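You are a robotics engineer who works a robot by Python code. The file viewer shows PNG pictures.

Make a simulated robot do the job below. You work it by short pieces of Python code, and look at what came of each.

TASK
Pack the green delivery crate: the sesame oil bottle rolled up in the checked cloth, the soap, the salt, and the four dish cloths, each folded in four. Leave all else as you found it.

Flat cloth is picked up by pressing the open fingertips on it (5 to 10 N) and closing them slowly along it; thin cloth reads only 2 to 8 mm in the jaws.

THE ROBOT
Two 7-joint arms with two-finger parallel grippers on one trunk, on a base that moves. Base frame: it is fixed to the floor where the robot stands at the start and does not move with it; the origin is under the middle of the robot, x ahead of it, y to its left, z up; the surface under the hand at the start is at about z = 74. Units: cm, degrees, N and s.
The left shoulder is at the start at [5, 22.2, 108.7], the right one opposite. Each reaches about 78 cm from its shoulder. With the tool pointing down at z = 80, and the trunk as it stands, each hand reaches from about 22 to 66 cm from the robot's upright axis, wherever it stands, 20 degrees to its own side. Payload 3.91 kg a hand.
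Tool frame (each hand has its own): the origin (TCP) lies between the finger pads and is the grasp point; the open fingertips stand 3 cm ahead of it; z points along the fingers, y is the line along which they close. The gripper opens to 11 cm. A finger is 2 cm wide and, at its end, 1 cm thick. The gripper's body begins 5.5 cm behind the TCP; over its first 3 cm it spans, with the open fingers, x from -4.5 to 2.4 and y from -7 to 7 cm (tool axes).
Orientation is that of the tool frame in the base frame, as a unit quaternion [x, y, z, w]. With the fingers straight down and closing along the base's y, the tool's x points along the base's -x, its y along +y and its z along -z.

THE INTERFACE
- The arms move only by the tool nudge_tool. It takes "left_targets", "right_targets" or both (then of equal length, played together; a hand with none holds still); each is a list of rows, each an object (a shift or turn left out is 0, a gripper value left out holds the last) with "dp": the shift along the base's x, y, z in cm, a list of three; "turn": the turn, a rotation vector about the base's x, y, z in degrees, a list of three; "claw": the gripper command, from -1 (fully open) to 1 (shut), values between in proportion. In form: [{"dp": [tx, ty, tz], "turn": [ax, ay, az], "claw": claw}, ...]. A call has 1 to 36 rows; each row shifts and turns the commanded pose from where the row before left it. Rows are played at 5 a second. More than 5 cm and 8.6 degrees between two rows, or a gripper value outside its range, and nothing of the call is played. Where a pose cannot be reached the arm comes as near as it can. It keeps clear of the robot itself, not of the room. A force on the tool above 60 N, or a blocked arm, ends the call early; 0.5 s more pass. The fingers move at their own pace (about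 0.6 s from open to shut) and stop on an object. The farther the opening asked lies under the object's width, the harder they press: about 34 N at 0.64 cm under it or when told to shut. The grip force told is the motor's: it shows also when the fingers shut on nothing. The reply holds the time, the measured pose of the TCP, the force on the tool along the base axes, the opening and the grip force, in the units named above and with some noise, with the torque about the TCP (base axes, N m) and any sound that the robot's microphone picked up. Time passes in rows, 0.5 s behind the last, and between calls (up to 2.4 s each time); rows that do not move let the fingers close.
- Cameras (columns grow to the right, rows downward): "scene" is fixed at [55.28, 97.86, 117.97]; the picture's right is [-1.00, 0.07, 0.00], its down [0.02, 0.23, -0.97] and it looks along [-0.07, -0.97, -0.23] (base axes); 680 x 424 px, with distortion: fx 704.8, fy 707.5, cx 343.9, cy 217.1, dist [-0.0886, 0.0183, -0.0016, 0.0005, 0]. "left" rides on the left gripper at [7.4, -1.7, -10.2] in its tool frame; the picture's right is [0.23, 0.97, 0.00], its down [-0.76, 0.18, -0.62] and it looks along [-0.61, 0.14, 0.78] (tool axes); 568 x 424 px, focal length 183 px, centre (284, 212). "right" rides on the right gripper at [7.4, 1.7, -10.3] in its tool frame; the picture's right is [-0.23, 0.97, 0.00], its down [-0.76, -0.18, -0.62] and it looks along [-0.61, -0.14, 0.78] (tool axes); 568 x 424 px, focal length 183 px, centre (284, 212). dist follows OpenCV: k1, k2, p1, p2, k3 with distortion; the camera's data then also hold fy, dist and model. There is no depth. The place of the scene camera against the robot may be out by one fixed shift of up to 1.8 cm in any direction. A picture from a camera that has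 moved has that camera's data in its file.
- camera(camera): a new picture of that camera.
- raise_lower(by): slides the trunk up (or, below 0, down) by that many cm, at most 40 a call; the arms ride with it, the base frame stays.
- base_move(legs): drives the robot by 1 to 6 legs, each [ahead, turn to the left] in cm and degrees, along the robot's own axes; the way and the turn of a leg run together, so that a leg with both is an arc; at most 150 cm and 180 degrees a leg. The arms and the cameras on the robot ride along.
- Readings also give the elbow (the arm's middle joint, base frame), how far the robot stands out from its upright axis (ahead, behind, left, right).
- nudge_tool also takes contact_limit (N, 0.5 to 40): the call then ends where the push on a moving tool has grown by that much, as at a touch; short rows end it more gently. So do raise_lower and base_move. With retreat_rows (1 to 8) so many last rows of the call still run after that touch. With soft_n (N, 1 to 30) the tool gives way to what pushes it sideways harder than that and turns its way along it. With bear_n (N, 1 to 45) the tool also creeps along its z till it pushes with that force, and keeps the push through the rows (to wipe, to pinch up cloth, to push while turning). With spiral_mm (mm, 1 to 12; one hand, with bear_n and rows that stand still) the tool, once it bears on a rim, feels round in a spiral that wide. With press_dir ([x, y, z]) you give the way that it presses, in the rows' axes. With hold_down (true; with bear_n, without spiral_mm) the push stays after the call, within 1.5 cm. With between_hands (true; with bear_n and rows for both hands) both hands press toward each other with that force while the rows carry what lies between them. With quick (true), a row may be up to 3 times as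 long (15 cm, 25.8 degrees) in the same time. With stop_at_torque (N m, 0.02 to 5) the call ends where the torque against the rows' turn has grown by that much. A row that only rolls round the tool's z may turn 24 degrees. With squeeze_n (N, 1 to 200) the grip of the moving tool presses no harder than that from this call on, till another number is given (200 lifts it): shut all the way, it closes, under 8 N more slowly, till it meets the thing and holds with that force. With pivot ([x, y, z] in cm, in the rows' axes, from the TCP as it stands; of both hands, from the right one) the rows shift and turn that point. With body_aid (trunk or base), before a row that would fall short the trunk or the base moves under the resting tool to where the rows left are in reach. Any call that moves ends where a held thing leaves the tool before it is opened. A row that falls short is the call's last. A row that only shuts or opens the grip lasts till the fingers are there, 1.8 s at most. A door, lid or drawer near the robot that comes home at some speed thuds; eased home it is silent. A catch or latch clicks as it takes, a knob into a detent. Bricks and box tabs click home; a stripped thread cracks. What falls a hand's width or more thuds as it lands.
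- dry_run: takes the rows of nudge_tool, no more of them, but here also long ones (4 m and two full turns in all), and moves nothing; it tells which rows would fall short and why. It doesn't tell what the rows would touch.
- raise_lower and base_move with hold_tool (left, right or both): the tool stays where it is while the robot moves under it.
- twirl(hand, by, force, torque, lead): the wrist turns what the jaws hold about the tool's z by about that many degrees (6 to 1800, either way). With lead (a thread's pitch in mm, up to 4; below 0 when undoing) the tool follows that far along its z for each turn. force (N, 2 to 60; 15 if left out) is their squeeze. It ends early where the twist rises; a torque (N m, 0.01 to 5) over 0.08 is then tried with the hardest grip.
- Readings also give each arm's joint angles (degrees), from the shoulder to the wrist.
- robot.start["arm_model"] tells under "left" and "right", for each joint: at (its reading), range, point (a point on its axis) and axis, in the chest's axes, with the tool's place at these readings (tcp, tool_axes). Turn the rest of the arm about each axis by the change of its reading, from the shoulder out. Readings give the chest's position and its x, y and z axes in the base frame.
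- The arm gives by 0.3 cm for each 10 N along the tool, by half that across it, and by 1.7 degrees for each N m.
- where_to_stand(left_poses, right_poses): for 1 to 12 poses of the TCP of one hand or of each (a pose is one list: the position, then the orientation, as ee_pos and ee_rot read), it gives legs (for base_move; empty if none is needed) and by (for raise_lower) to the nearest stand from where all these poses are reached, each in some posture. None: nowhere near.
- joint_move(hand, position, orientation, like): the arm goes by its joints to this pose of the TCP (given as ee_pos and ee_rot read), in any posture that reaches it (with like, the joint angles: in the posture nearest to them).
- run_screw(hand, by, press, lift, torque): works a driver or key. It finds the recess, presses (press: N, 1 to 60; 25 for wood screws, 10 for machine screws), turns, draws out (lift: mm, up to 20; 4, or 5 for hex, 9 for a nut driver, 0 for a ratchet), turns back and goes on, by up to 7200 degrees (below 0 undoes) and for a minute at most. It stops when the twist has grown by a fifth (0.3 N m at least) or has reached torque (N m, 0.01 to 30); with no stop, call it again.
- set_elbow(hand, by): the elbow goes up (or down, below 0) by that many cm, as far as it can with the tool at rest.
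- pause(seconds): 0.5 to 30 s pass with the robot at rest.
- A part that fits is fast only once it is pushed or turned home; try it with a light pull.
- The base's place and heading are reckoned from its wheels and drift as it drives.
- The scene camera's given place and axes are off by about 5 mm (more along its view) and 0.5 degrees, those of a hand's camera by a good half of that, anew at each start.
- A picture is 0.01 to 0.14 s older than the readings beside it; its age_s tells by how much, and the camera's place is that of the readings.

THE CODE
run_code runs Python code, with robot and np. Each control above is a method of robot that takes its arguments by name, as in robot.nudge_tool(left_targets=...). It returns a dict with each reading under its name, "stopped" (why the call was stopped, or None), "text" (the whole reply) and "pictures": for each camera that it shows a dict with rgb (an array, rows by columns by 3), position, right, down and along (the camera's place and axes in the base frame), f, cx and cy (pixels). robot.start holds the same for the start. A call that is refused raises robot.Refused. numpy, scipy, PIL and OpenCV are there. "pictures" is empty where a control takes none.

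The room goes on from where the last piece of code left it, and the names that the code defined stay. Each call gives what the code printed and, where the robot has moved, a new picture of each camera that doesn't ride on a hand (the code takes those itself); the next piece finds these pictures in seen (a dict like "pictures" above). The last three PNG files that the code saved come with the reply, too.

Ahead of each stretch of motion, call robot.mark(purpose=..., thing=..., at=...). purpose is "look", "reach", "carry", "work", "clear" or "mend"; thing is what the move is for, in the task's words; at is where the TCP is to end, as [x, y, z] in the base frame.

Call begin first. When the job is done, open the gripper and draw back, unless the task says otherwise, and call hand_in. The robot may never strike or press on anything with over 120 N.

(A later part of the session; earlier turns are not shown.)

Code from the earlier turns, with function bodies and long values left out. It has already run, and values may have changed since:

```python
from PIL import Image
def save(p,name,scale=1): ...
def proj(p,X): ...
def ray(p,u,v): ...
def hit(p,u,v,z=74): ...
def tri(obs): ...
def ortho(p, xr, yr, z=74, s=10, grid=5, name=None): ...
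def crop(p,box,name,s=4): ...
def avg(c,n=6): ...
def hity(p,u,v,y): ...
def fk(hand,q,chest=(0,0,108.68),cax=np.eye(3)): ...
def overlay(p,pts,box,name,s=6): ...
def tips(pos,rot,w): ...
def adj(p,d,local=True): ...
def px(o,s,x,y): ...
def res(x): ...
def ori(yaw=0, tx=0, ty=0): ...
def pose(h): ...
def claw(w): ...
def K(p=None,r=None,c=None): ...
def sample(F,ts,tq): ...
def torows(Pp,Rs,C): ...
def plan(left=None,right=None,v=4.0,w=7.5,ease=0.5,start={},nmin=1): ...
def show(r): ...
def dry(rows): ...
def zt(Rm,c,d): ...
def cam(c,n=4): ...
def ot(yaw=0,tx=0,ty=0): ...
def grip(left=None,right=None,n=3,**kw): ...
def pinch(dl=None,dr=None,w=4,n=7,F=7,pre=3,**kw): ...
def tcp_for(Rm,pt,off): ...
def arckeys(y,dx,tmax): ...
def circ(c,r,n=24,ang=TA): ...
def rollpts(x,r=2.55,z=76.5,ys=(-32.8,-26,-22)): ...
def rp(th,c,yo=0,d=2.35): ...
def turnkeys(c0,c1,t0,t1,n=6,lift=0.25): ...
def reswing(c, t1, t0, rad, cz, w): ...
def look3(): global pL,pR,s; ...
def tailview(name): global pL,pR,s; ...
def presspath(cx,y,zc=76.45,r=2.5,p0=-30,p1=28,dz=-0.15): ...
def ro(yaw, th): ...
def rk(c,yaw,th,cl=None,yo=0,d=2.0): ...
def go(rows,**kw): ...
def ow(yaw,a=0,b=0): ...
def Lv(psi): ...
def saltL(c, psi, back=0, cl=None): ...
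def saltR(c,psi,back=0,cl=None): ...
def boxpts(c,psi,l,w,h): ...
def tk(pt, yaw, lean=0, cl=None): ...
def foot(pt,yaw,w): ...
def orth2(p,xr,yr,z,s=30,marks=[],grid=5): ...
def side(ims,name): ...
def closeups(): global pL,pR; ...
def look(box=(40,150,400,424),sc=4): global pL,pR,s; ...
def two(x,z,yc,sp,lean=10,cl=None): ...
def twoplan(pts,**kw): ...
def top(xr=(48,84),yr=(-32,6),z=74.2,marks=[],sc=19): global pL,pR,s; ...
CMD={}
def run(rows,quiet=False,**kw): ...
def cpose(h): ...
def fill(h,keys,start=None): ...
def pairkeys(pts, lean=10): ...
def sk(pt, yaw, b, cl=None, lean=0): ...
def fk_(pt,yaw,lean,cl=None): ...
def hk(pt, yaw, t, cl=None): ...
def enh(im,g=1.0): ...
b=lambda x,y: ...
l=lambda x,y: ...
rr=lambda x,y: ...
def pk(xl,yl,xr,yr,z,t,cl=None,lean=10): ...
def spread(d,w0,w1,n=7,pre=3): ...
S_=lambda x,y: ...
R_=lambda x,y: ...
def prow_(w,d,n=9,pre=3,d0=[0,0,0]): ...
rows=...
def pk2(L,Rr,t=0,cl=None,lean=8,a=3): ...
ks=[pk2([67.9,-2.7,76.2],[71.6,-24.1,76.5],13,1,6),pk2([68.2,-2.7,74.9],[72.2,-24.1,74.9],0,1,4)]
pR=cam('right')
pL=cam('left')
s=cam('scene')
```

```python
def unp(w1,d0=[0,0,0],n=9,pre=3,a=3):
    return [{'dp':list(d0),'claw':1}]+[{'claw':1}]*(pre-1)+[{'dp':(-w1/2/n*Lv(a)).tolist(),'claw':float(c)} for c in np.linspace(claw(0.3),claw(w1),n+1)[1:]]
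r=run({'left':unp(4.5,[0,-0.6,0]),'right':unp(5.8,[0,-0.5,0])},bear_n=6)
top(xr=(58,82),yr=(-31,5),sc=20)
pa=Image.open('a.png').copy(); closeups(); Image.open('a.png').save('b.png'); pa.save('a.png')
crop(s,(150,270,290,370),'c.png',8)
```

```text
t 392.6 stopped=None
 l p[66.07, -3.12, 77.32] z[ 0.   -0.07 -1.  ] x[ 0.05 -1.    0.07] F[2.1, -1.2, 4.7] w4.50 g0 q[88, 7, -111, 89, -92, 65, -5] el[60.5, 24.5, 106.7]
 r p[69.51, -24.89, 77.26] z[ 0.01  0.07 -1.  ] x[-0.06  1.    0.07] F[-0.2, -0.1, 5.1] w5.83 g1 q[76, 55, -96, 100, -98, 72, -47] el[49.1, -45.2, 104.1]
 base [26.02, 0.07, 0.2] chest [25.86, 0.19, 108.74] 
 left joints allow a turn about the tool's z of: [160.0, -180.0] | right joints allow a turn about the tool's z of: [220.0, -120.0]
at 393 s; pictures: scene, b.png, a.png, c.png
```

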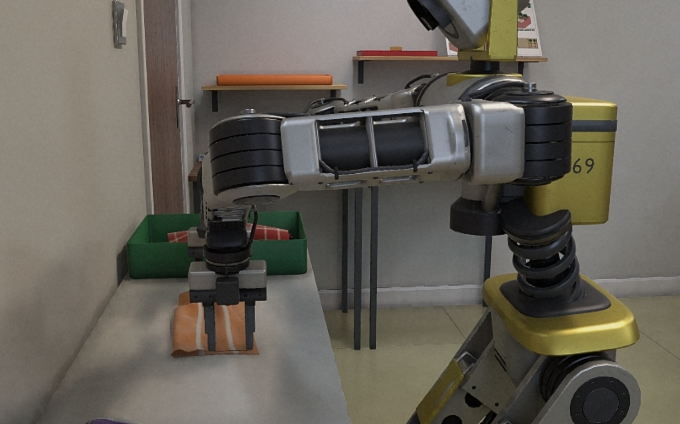

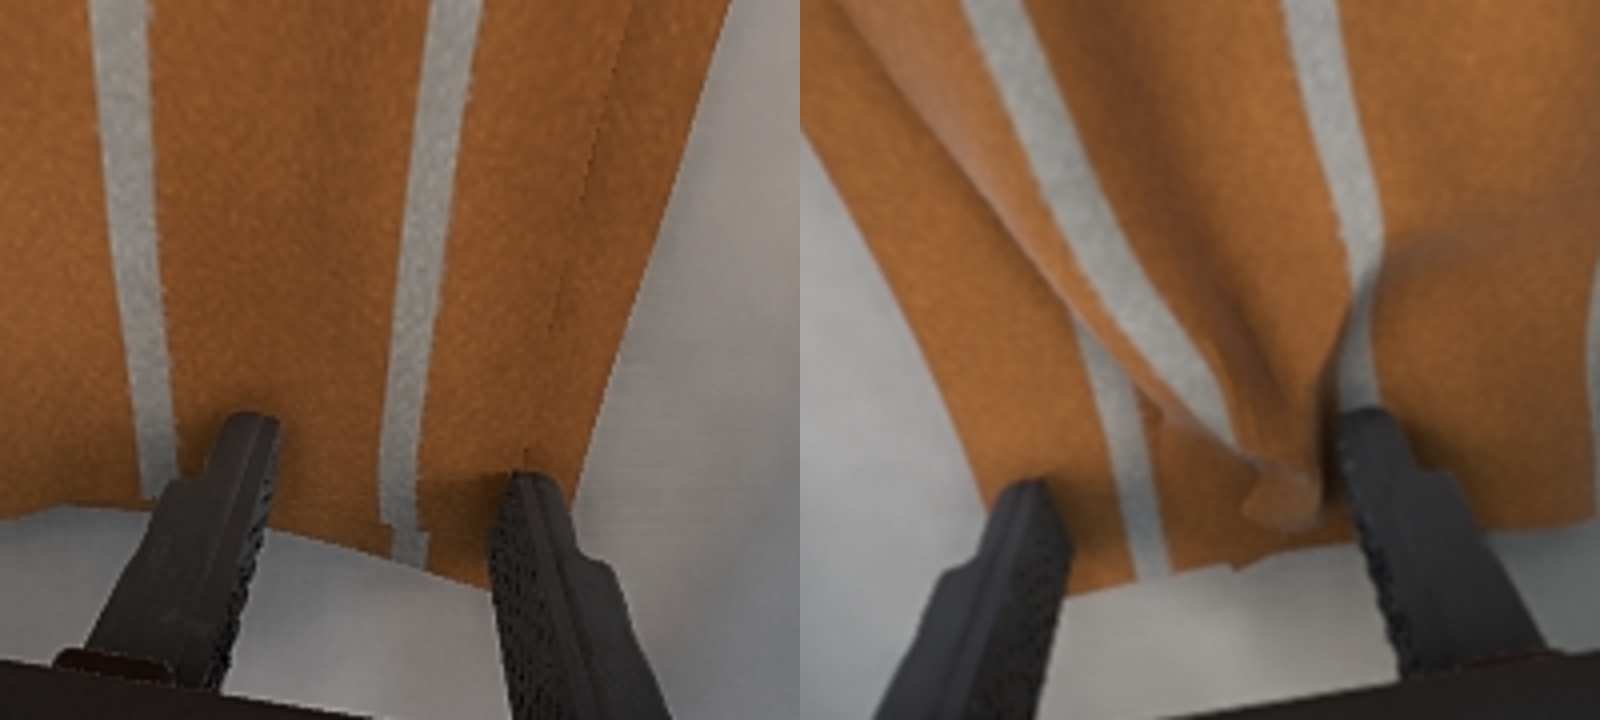

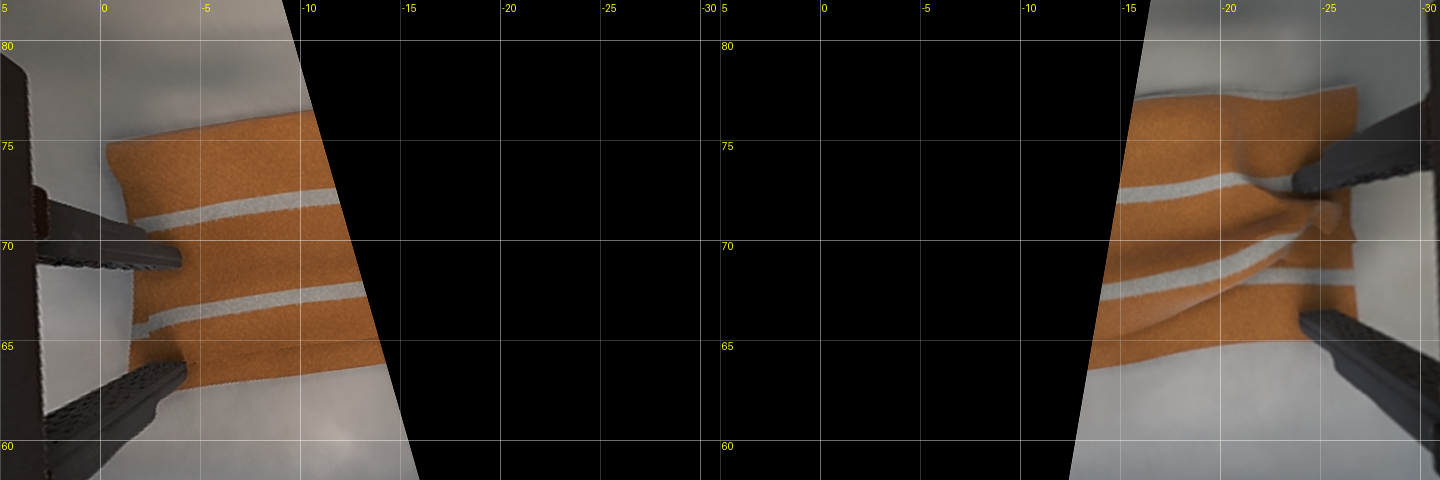

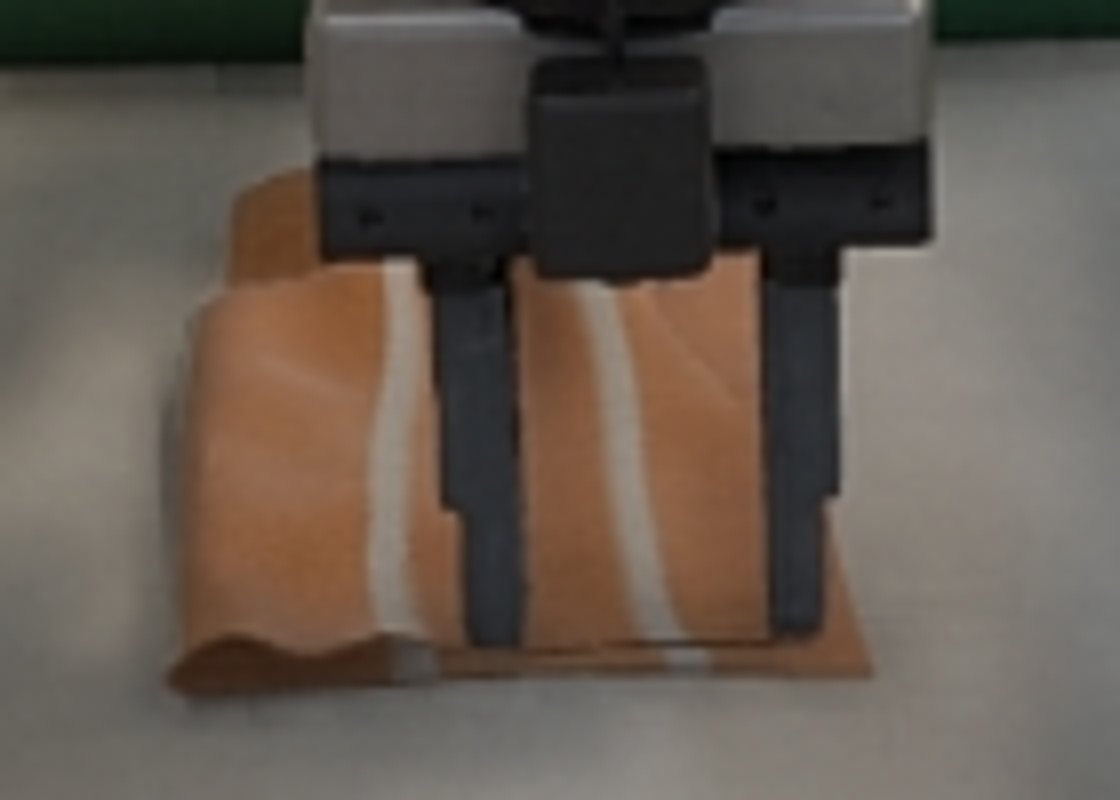

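```python
for h in('left','right'):
    p,o=pose(h); CMD[h]=(p-[0,0,0.15],o)
robot.mark(purpose='mend',thing='orange dish cloth',at=[71.6,-25.7,80.5])
kl=[tk([66,-2.8,77.5],93,5,claw(4.5)),tk([61.5,9,84],91,11,claw(4.2)),tk([56.5,25,85],90,14,claw(4.2))]
kr=[tk([69.5,-24.7,75.8],-87,4,claw(5.8)),tk([70.6,-25.2,77.6],-87,4,claw(4.2)),tk([71.7,-25.6,77.7],-87,4,claw(2.6))]
r=go(plan(left=kl,right=kr,v=[1.8,3.8,3.8]))
pR=cam('right',8)
orth2(pR,(62,80),(-31,-15),74.3,45,foot([71.7,-25.6,74],-87,2.6)).save('a.png')
enh(crop(pR,(184,40,384,220),'b.png',5)).save('b.png')
s=cam('scene');crop(s,(150,270,290,370),'c.png',8)
```

```text
12 rows: every row is in reach
t 395.8 stopped=None
 l p[56.33, 25.71, 88.1] z[-0.01 -0.24 -0.97] x[ 0.   -0.97  0.24] F[0.0, -1.4, -0.4] w4.25 g0 q[101, 81, -107, 133, -84, 74, -40] el[37.1, 51.6, 109.4]
 r p[71.56, -25.8, 80.64] z[-0.01  0.07 -1.  ] x[-0.05  1.    0.07] F[-1.1, -0.3, -0.6] w2.48 g0 q[80, 54, -93, 96, -94, 77, -51] el[49.8, -44.9, 105.2]
 base [26.02, 0.07, 0.2] chest [25.9, 0.18, 108.75] 
 left joints allow a turn about the tool's z of: [130.0, -210.0] | right joints allow a turn about the tool's z of: [220.0, -120.0]
at 396 s; pictures: scene, a.png, b.png, c.png
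```

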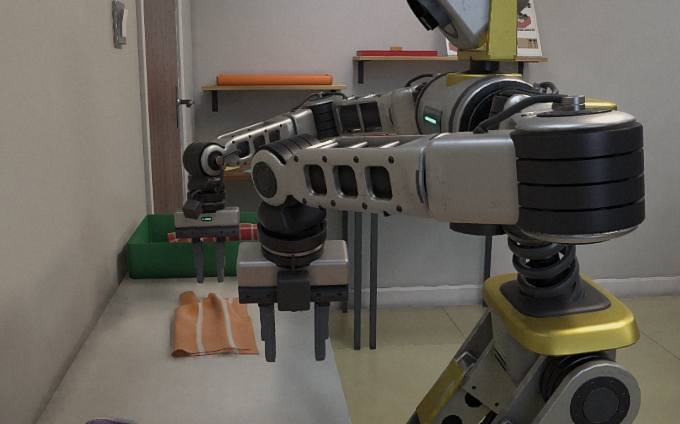

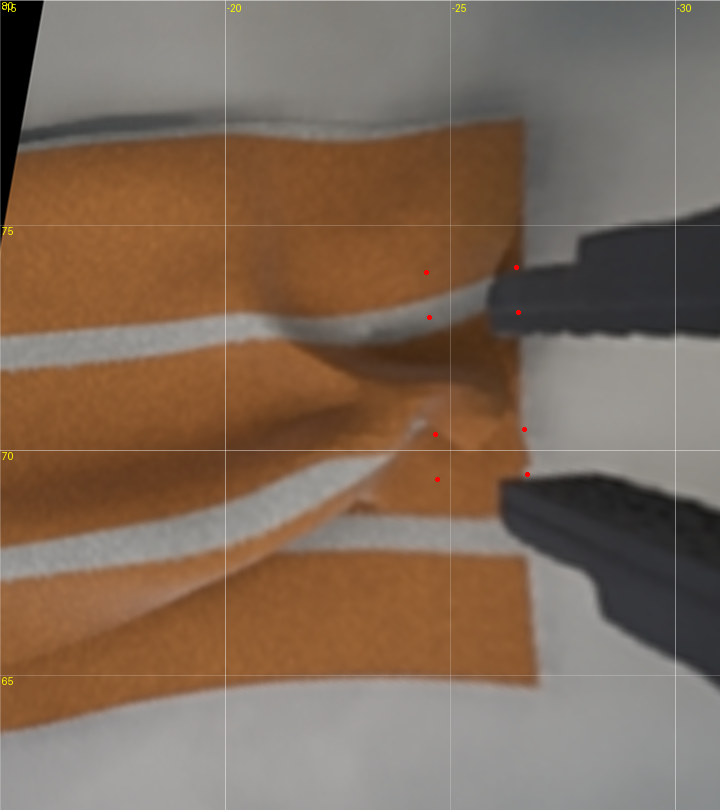

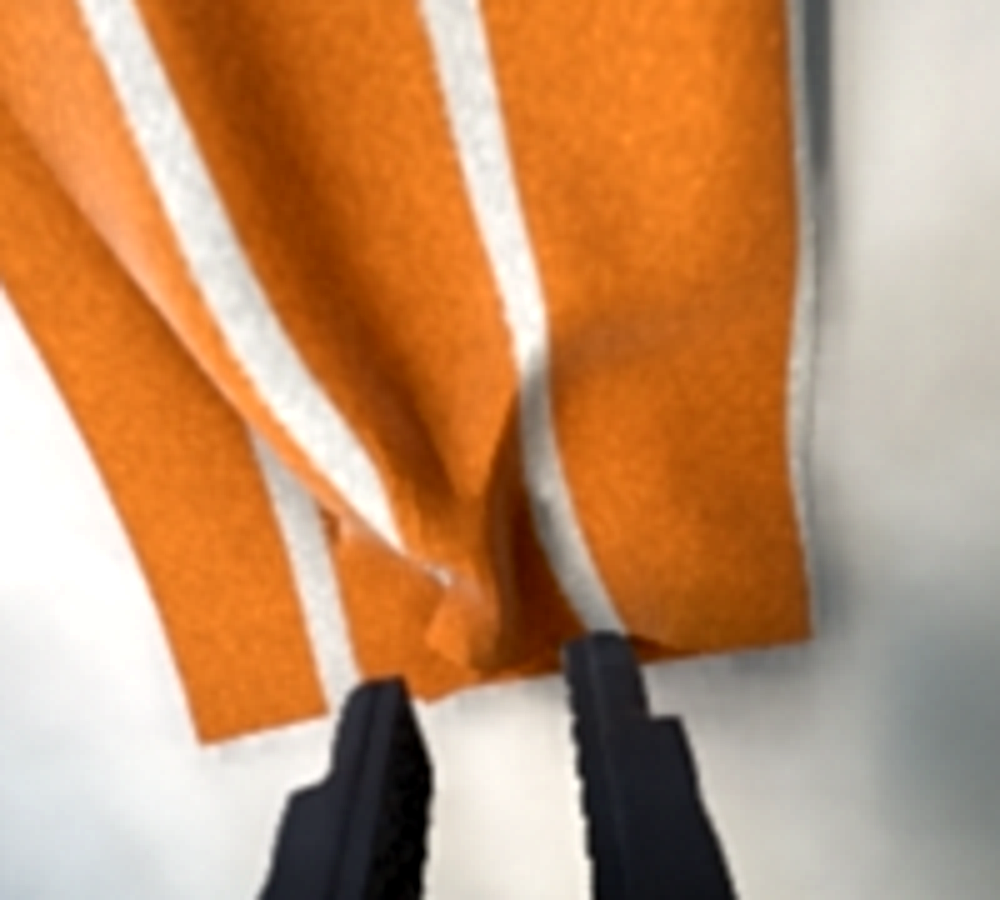

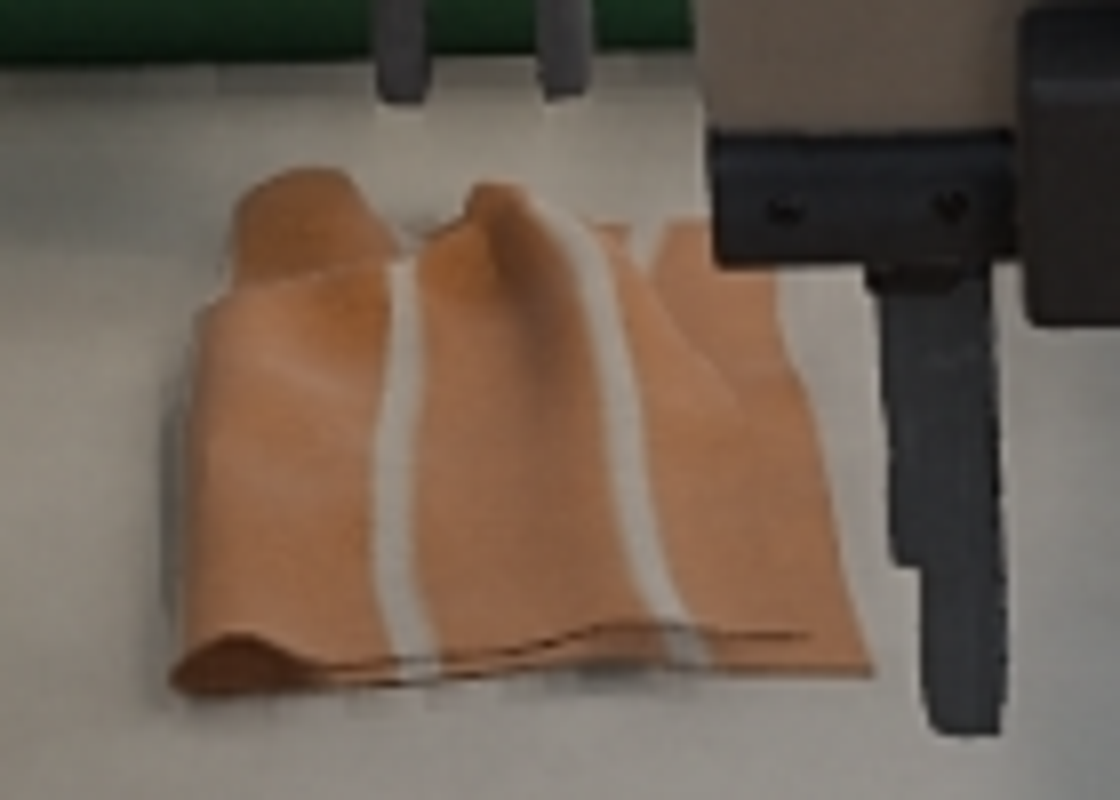

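```python
r=run(plan(right=[tk([71.3,-25.6,75.3],-87,2,claw(2.5)),tk([71.85,-25.6,74.75],-87,2,claw(2.5))],v=[1.2,0.5]),quiet=True)
robot.mark(purpose='work',thing='orange dish cloth',at=[69.6,-25.7,77.3])
r=run({'right':spread(-2.2*Lv(3),2.5,6.9,n=10,pre=3)},bear_n=9)
pR=cam('right',8)
orth2(pR,(62,80),(-31,-15),74.3,45).save('a.png')
enh(crop(pR,(184,40,384,220),'b.png',5)).save('b.png')
s=cam('scene');crop(s,(150,270,290,370),'c.png',8)
```

```text
t 400.1 stopped=None
 l p[56.32, 25.72, 88.1] z[-0.01 -0.24 -0.97] x[ 0.   -0.97  0.24] F[-0.2, -1.5, -0.4] w4.25 g0 q[101, 81, -107, 133, -84, 74, -40] el[37.2, 51.6, 109.4]
 r p[69.91, -25.7, 77.25] z[ 0.    0.03 -1.  ] x[-0.05  1.    0.03] F[1.3, -0.9, 6.9] w6.84 g0 q[76, 55, -95, 99, -100, 74, -47] el[49.3, -45.1, 104.0]
 base [26.02, 0.07, 0.2] chest [25.87, 0.2, 108.75] 
 right joints allow a turn about the tool's z of: [220.0, -120.0]
at 400 s; pictures: scene, a.png, b.png, c.png
```

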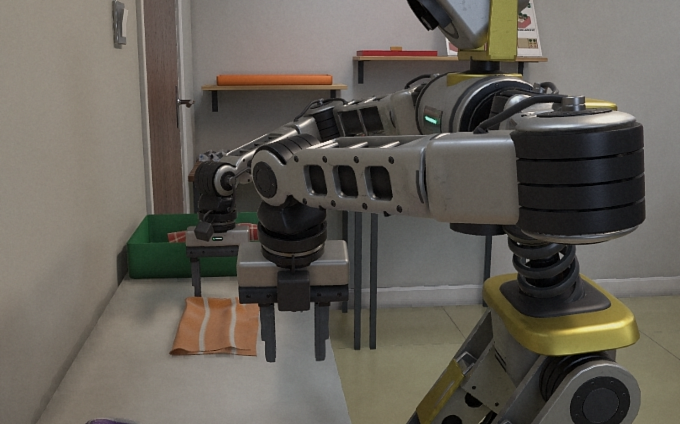

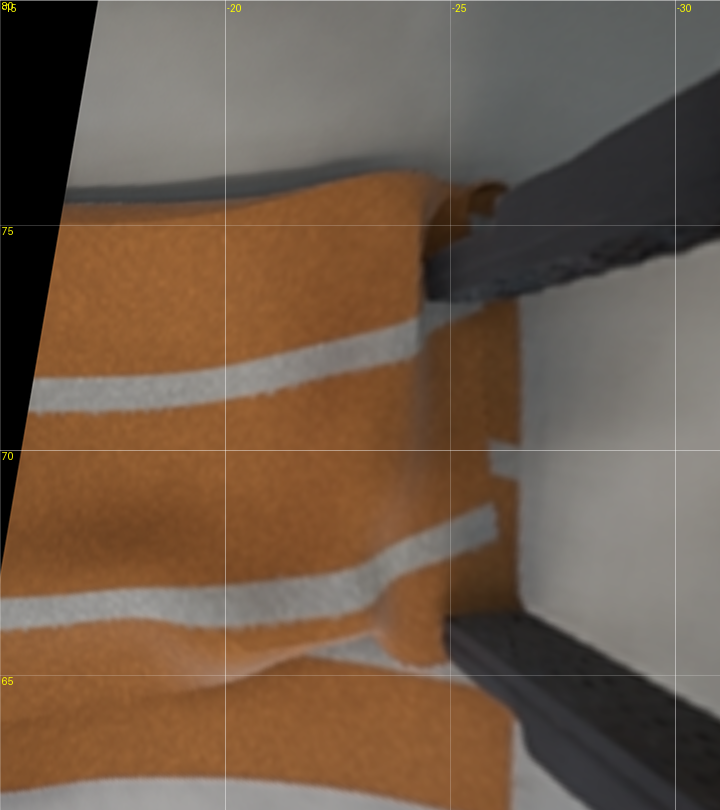

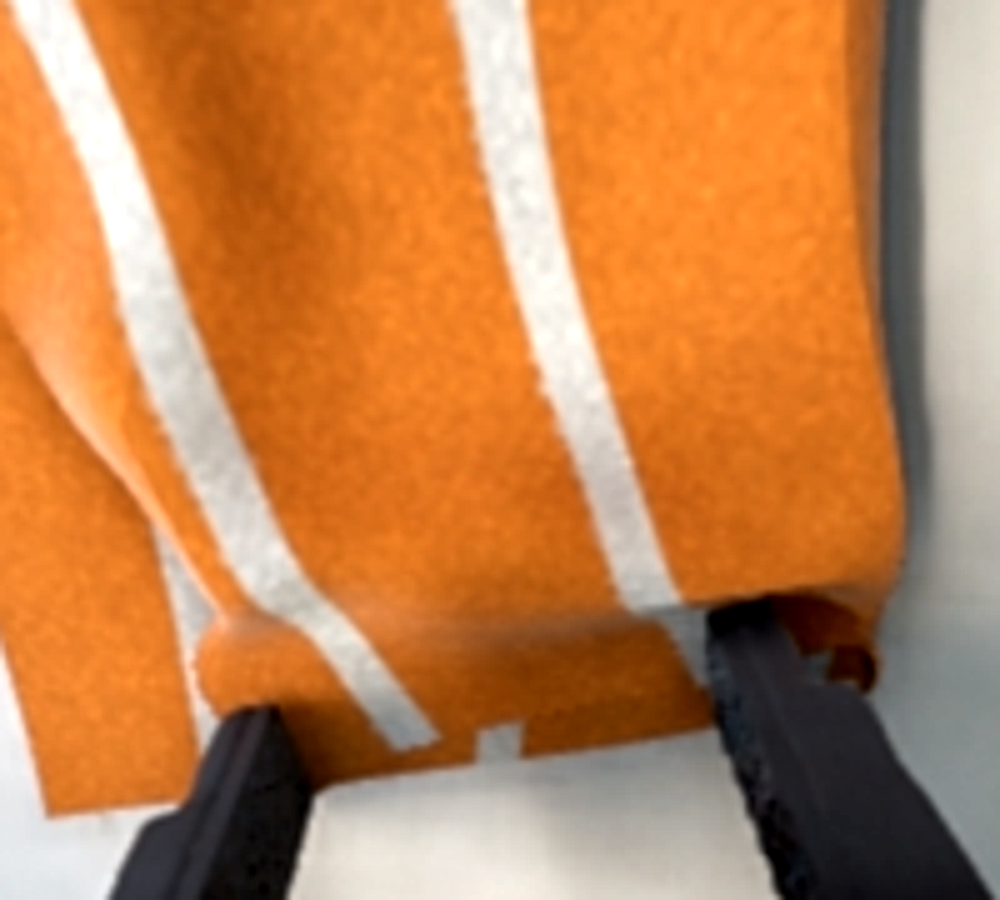

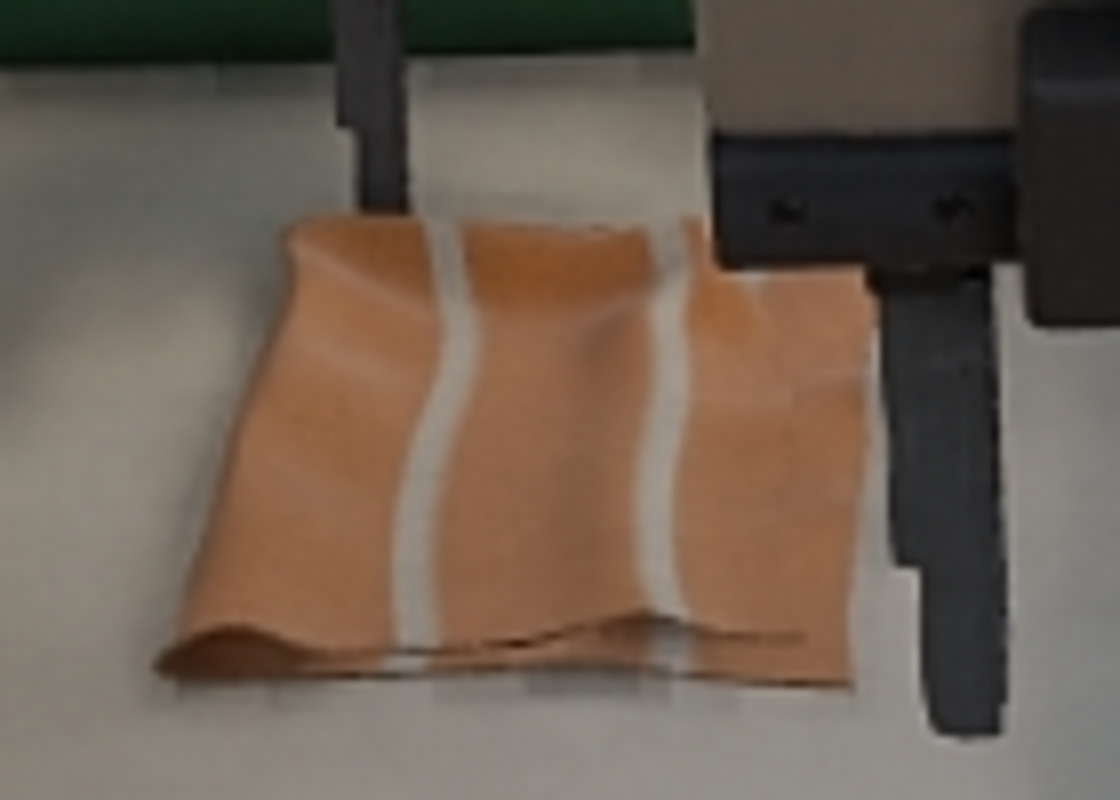

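```python
p,o=pose('right'); CMD['right']=(p-[0,0,0.2],o)
robot.mark(purpose='mend',thing='orange dish cloth',at=[66.5,-25.5,81])
r=run(plan(right=[tk([69.7,-25.6,76],-87,2,claw(6.9)),tk([67,-25.3,78.2],-87,2,claw(4.5))],v=1.5))
pR=cam('right',8)
orth2(pR,(58,80),(-31,-11),74.3,40).save('a.png')
enh(crop(pR,(164,20,404,220),'b.png',5)).save('b.png')
s=cam('scene');crop(s,(150,270,290,370),'c.png',8)
```

```text
t 401.5 stopped=None
 l p[56.34, 25.71, 88.11] z[-0.01 -0.24 -0.97] x[ 0.   -0.97  0.24] F[-0.1, -1.3, -0.4] w4.25 g0 q[101, 81, -107, 133, -84, 74, -40] el[37.2, 51.6, 109.5]
 r p[66.75, -25.46, 81.01] z[-0.    0.03 -1.  ] x[-0.05  1.    0.03] F[1.3, -1.0, -0.5] w4.50 g0 q[79, 60, -93, 110, -99, 78, -42] el[47.4, -46.8, 105.4]
 base [26.02, 0.07, 0.2] chest [25.89, 0.18, 108.75] 
 right joints allow a turn about the tool's z of: [210.0, -130.0]
at 401 s; pictures: scene, a.png, b.png, c.png
```

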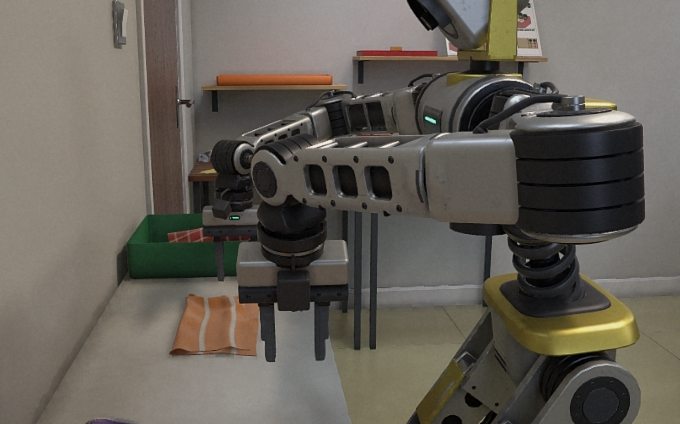

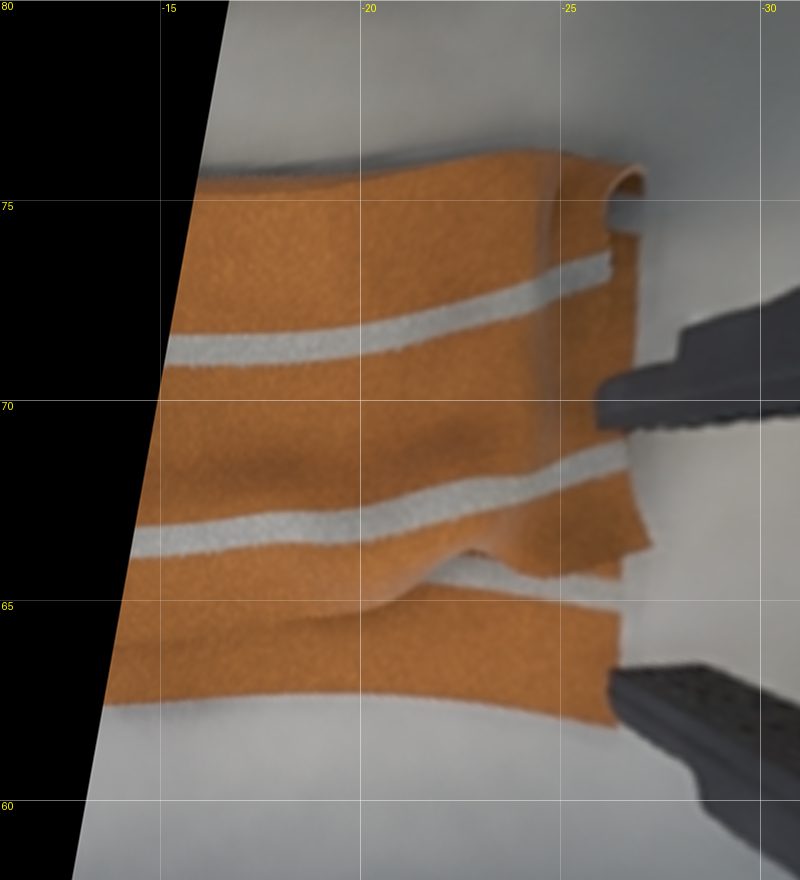

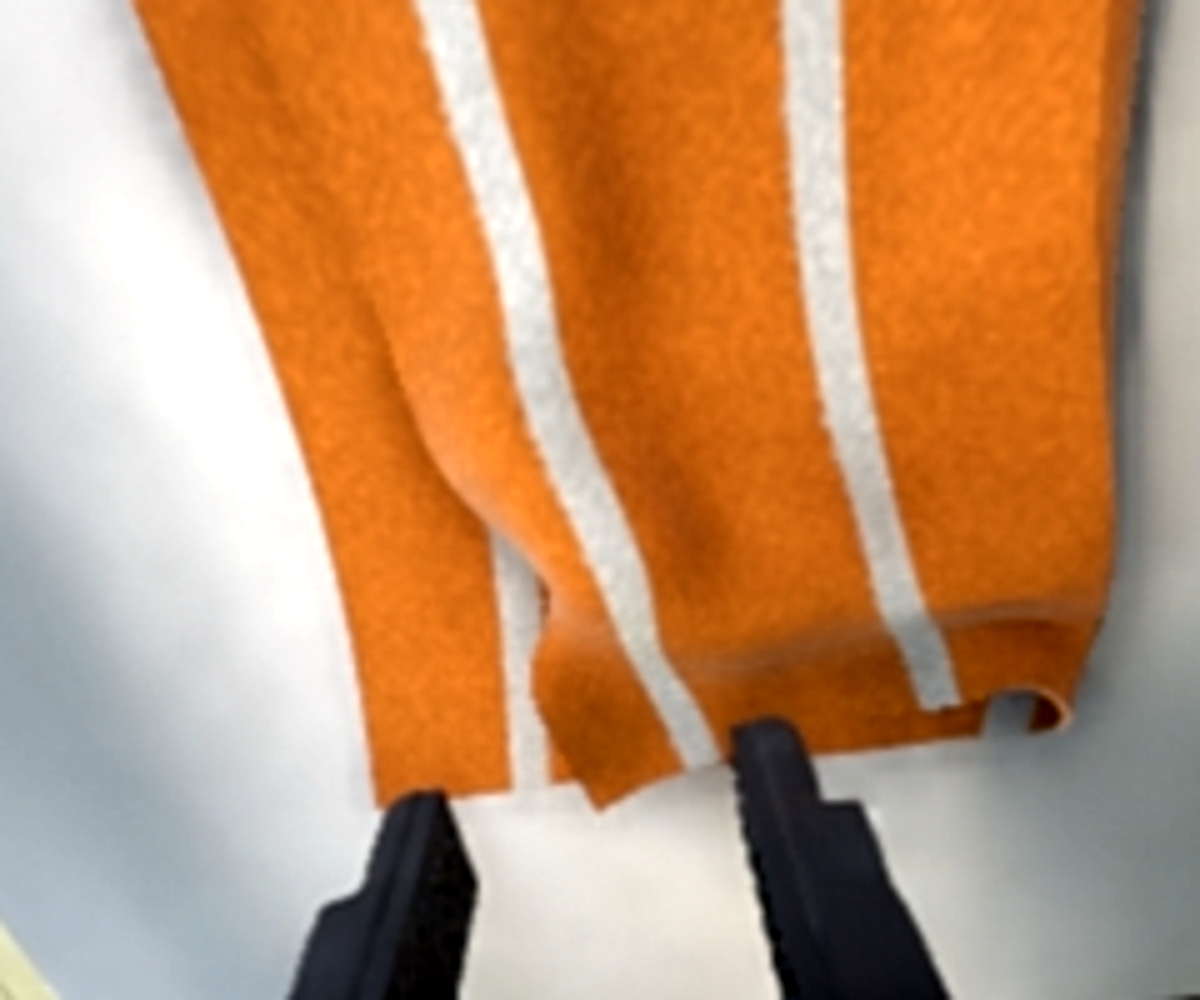

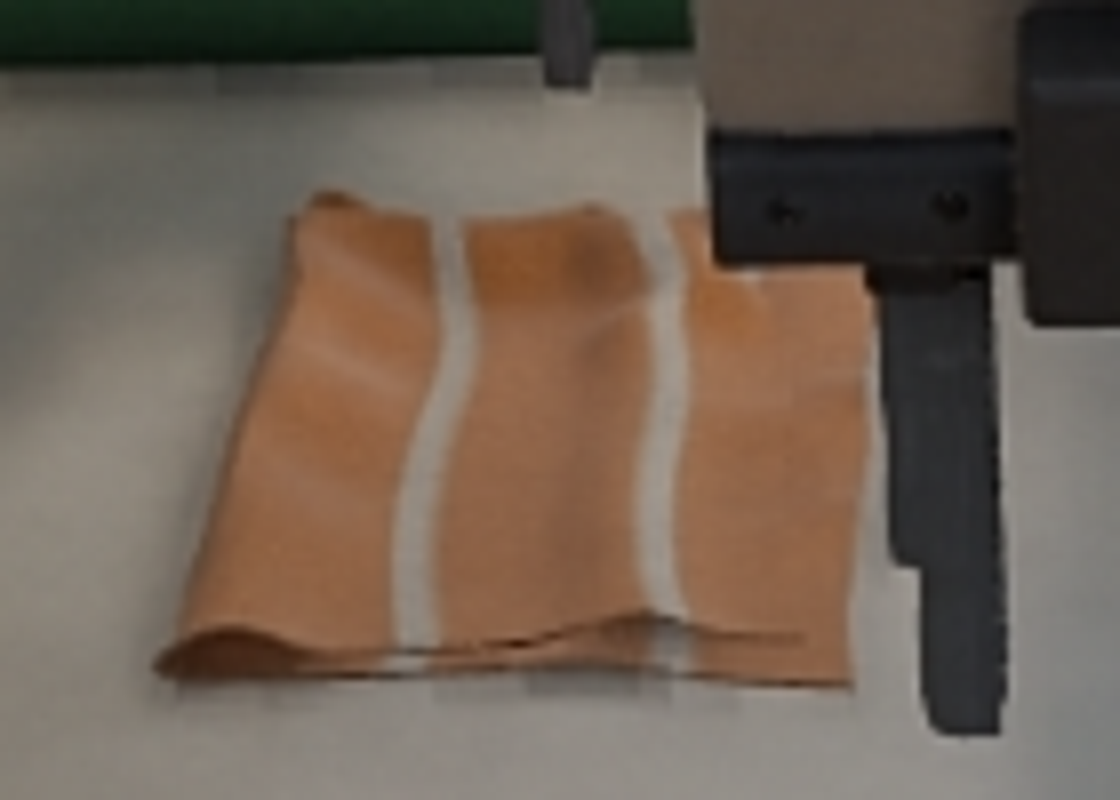

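```python
r=run(plan(right=[sk([64.6,-25.6,76.2],-88,2.5,claw(3.5),1),sk([64.45,-25.65,74.8],-88,2.5,claw(3.5),1)],v=[1.5,1.2]),quiet=True)
robot.mark(purpose='work',thing='orange dish cloth',at=[62.8,-25.7,77.3])
r=run({'right':spread(-1.5*Lv(2),3.5,0.5,n=8,pre=3)},bear_n=6)
pR=cam('right',8)
orth2(pR,(58,80),(-31,-11),74.3,40).save('a.png')
enh(crop(pR,(164,20,404,220),'b.png',5)).save('b.png')
s=cam('scene');crop(s,(150,270,290,370),'c.png',8)
```

```text
t 405.6 stopped=None
 l p[56.32, 25.72, 88.1] z[-0.01 -0.24 -0.97] x[ 0.   -0.97  0.24] F[-0.2, -1.2, -0.3] w4.25 g0 q[101, 81, -107, 133, -84, 74, -40] el[37.2, 51.6, 109.5]
 r p[62.93, -25.77, 77.2] z[ 0.04  0.03 -1.  ] x[-0.04  1.    0.02] F[0.7, 0.1, 8.5] w0.47 g0 q[73, 65, -96, 117, -108, 72, -36] el[44.9, -48.0, 104.3]
 base [26.02, 0.07, 0.2] chest [25.86, 0.2, 108.75] 
 right joints allow a turn about the tool's z of: [210.0, -140.0]
at 406 s; pictures: scene, a.png, b.png, c.png
```

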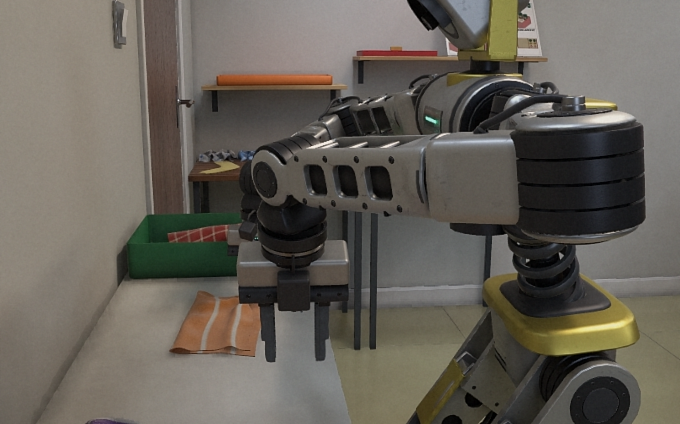

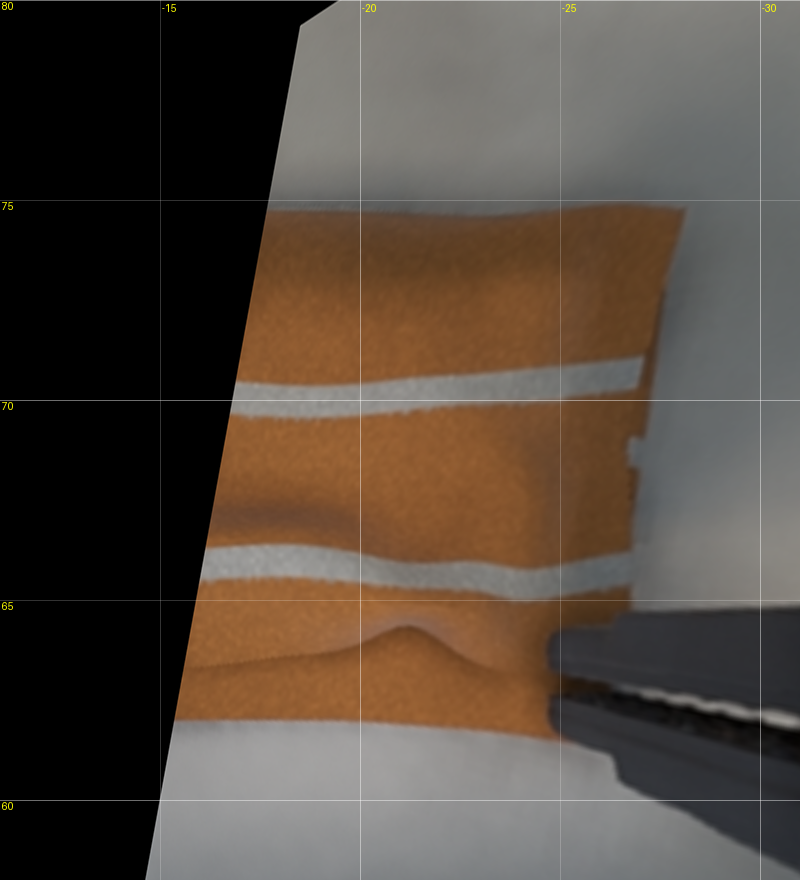

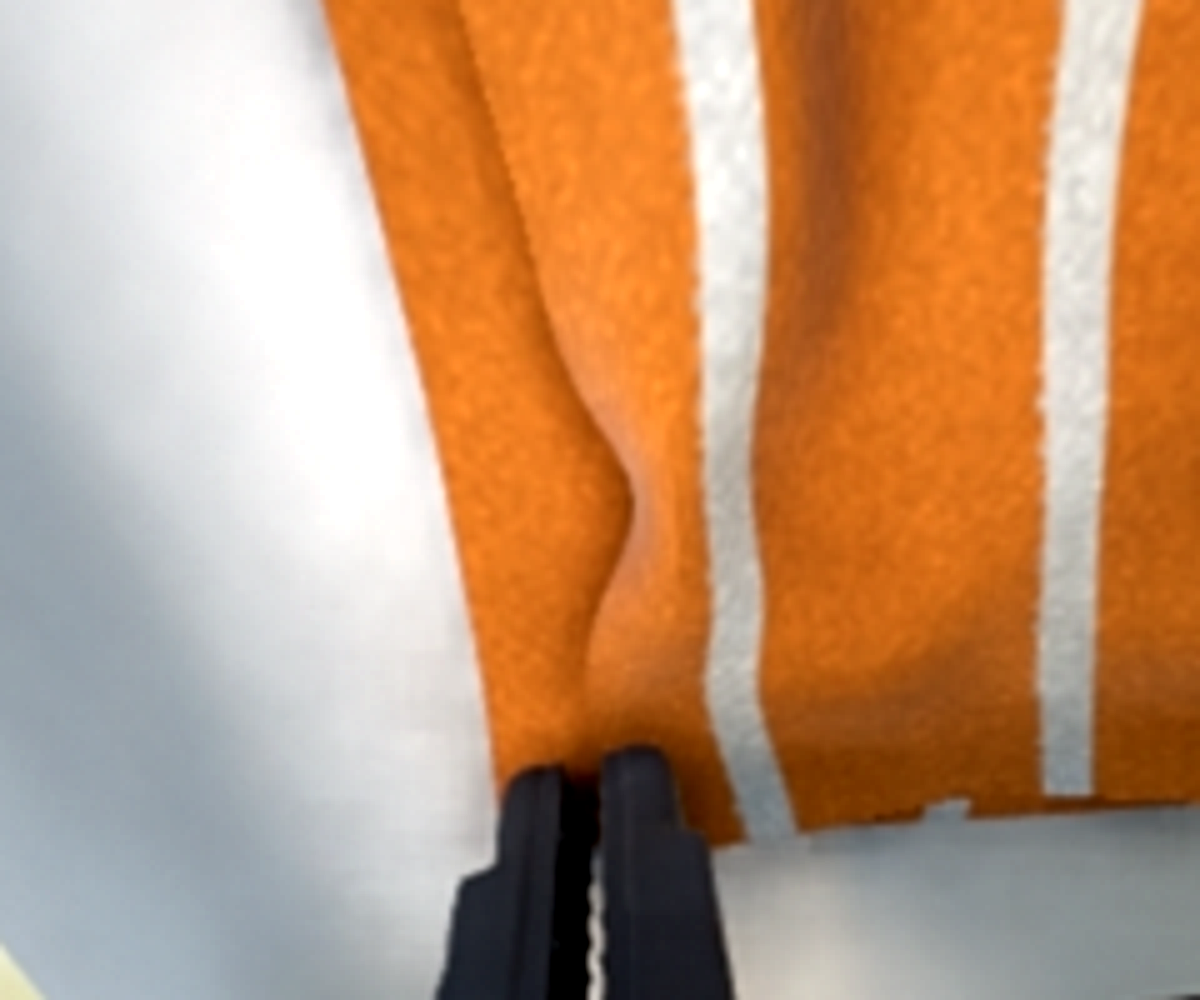

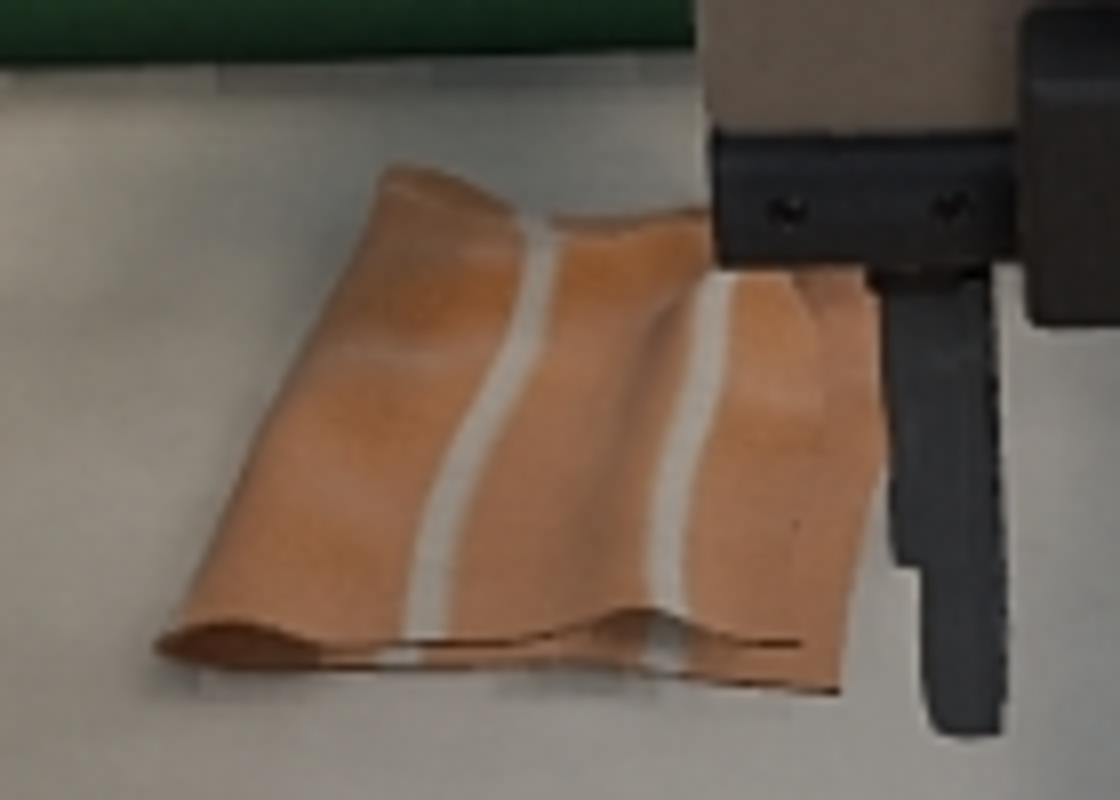

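```python
p,o=pose('right'); CMD['right']=(p-[0,0,0.2],o)
robot.mark(purpose='reach',thing='orange dish cloth',at=[69,-1.5,80])
kr=[tk([63,-25.5,76.3],-88,1,claw(1.2)),tk([63.8,-22.5,79.3],-88,0,claw(2.5)),tk([66.5,-12,80.5],-90,-3,claw(4.2)),tk([69,-2,77.5],-92,-6,claw(4.4))]
r=go(plan(right=kr,v=[1.5,2.5,3.5,3.2]))
pR=cam('right',8);s=cam('scene')
orth2(pR,(58,80),(-12,8),74.3,40,foot([69,-2,74],-92,4.4)).save('a.png')
crop(s,(150,270,290,370),'c.png',8)
```

```text
11 rows: every row is in reach
t 408.2 stopped=None
 l p[56.35, 25.71, 88.1] z[-0.01 -0.24 -0.97] x[ 0.   -0.97  0.24] F[-0.7, -1.0, -0.7] w4.25 g0 q[101, 81, -107, 133, -84, 74, -40] el[37.2, 51.6, 109.4]
 r p[68.9, -1.65, 80.51] z[-0.01 -0.11 -0.99] x[ 0.03  0.99 -0.11] F[-0.2, -0.4, -0.5] w4.46 g0 q[79, 13, -94, 87, -101, 90, -13] el[59.9, -26.6, 103.1]
 base [26.02, 0.07, 0.2] chest [25.9, 0.18, 108.74] 
 right joints allow a turn about the tool's z of: [190.0, -160.0]
at 408 s; pictures: scene, a.png, c.png
```

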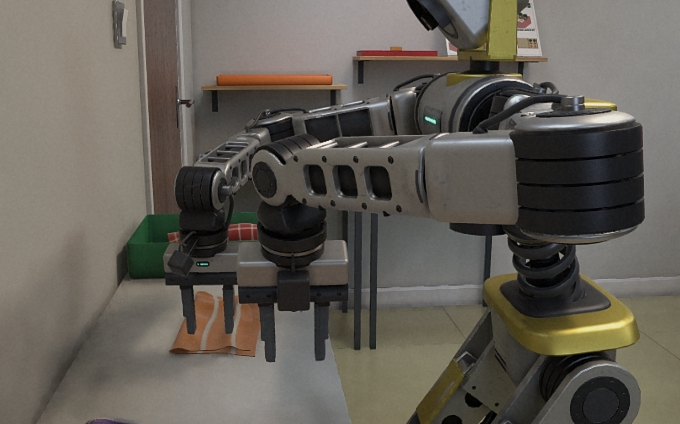

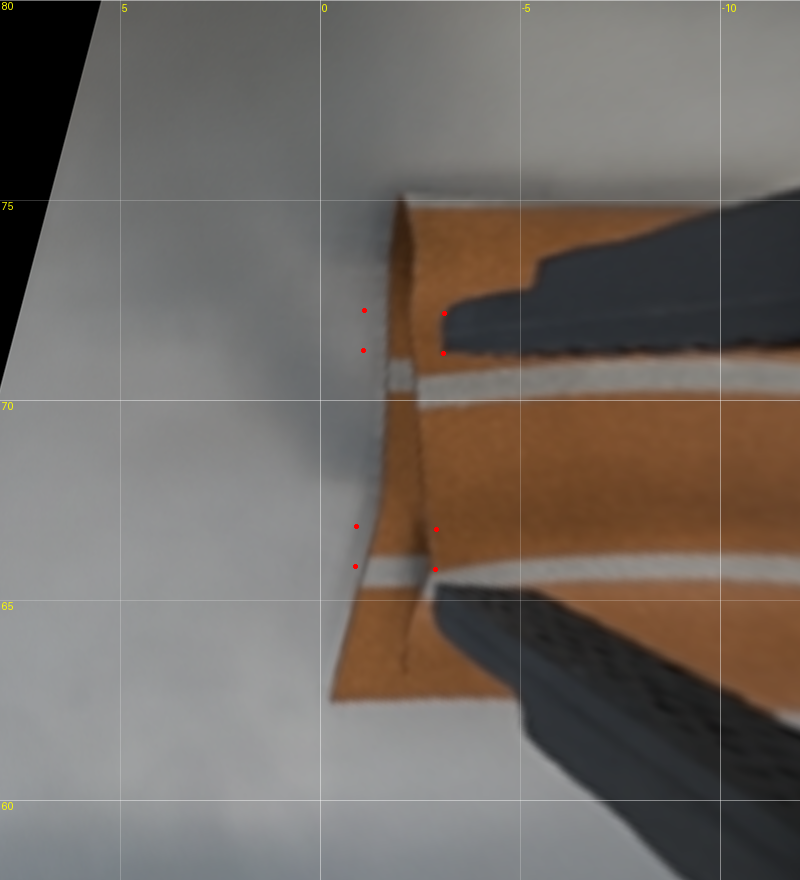

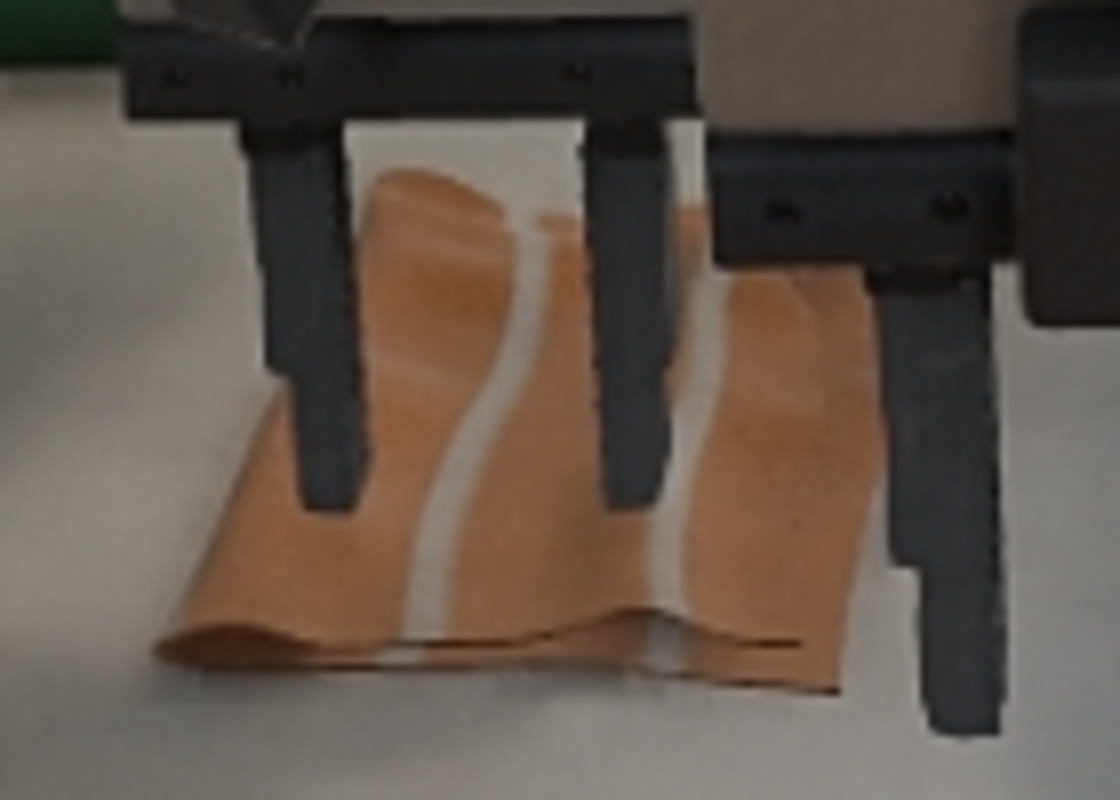

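```python
r=run(plan(right=[tk([67.8,-2.5,74.6],-96,-6,claw(4.5))],v=1.4),quiet=True)
robot.mark(purpose='work',thing='orange dish cloth',at=[67.8,-1,77.3])
r=run({'right':spread([0,0,0],4.5,1.1,n=8,pre=3)},bear_n=9)
pR=cam('right');s=cam('scene')
crop(pR,(184,60,384,240),'b.png',5);crop(s,(150,270,290,370),'c.png',8)
```

```text
t 413.1 stopped=stopped in row 10 (right hand): the held thing left the tool; the commanded pose is now the measured one
 l p[56.33, 25.7, 88.11] z[-0.01 -0.24 -0.97] x[ 0.   -0.97  0.24] F[-0.5, -1.3, -0.8] w4.25 g0 q[101, 81, -107, 133, -84, 74, -40] el[37.2, 51.6, 109.4]
 r p[67.88, -2.33, 77.3] z[-0.  -0.1 -1. ] x[ 0.11  0.99 -0.1 ] F[-1.8, 0.0, 0.7] w1.33 g1 q[76, 15, -96, 89, -105, 86, -7] el[59.4, -27.6, 101.4]
 base [26.02, 0.07, 0.2] chest [25.88, 0.18, 108.72] 
 right joints allow a turn about the tool's z of: [200.0, -160.0] | stopped in row 10 (right hand): the held thing left the tool; the commanded pose is now the measured one
at 413 s; pictures: scene, b.png, c.png
```

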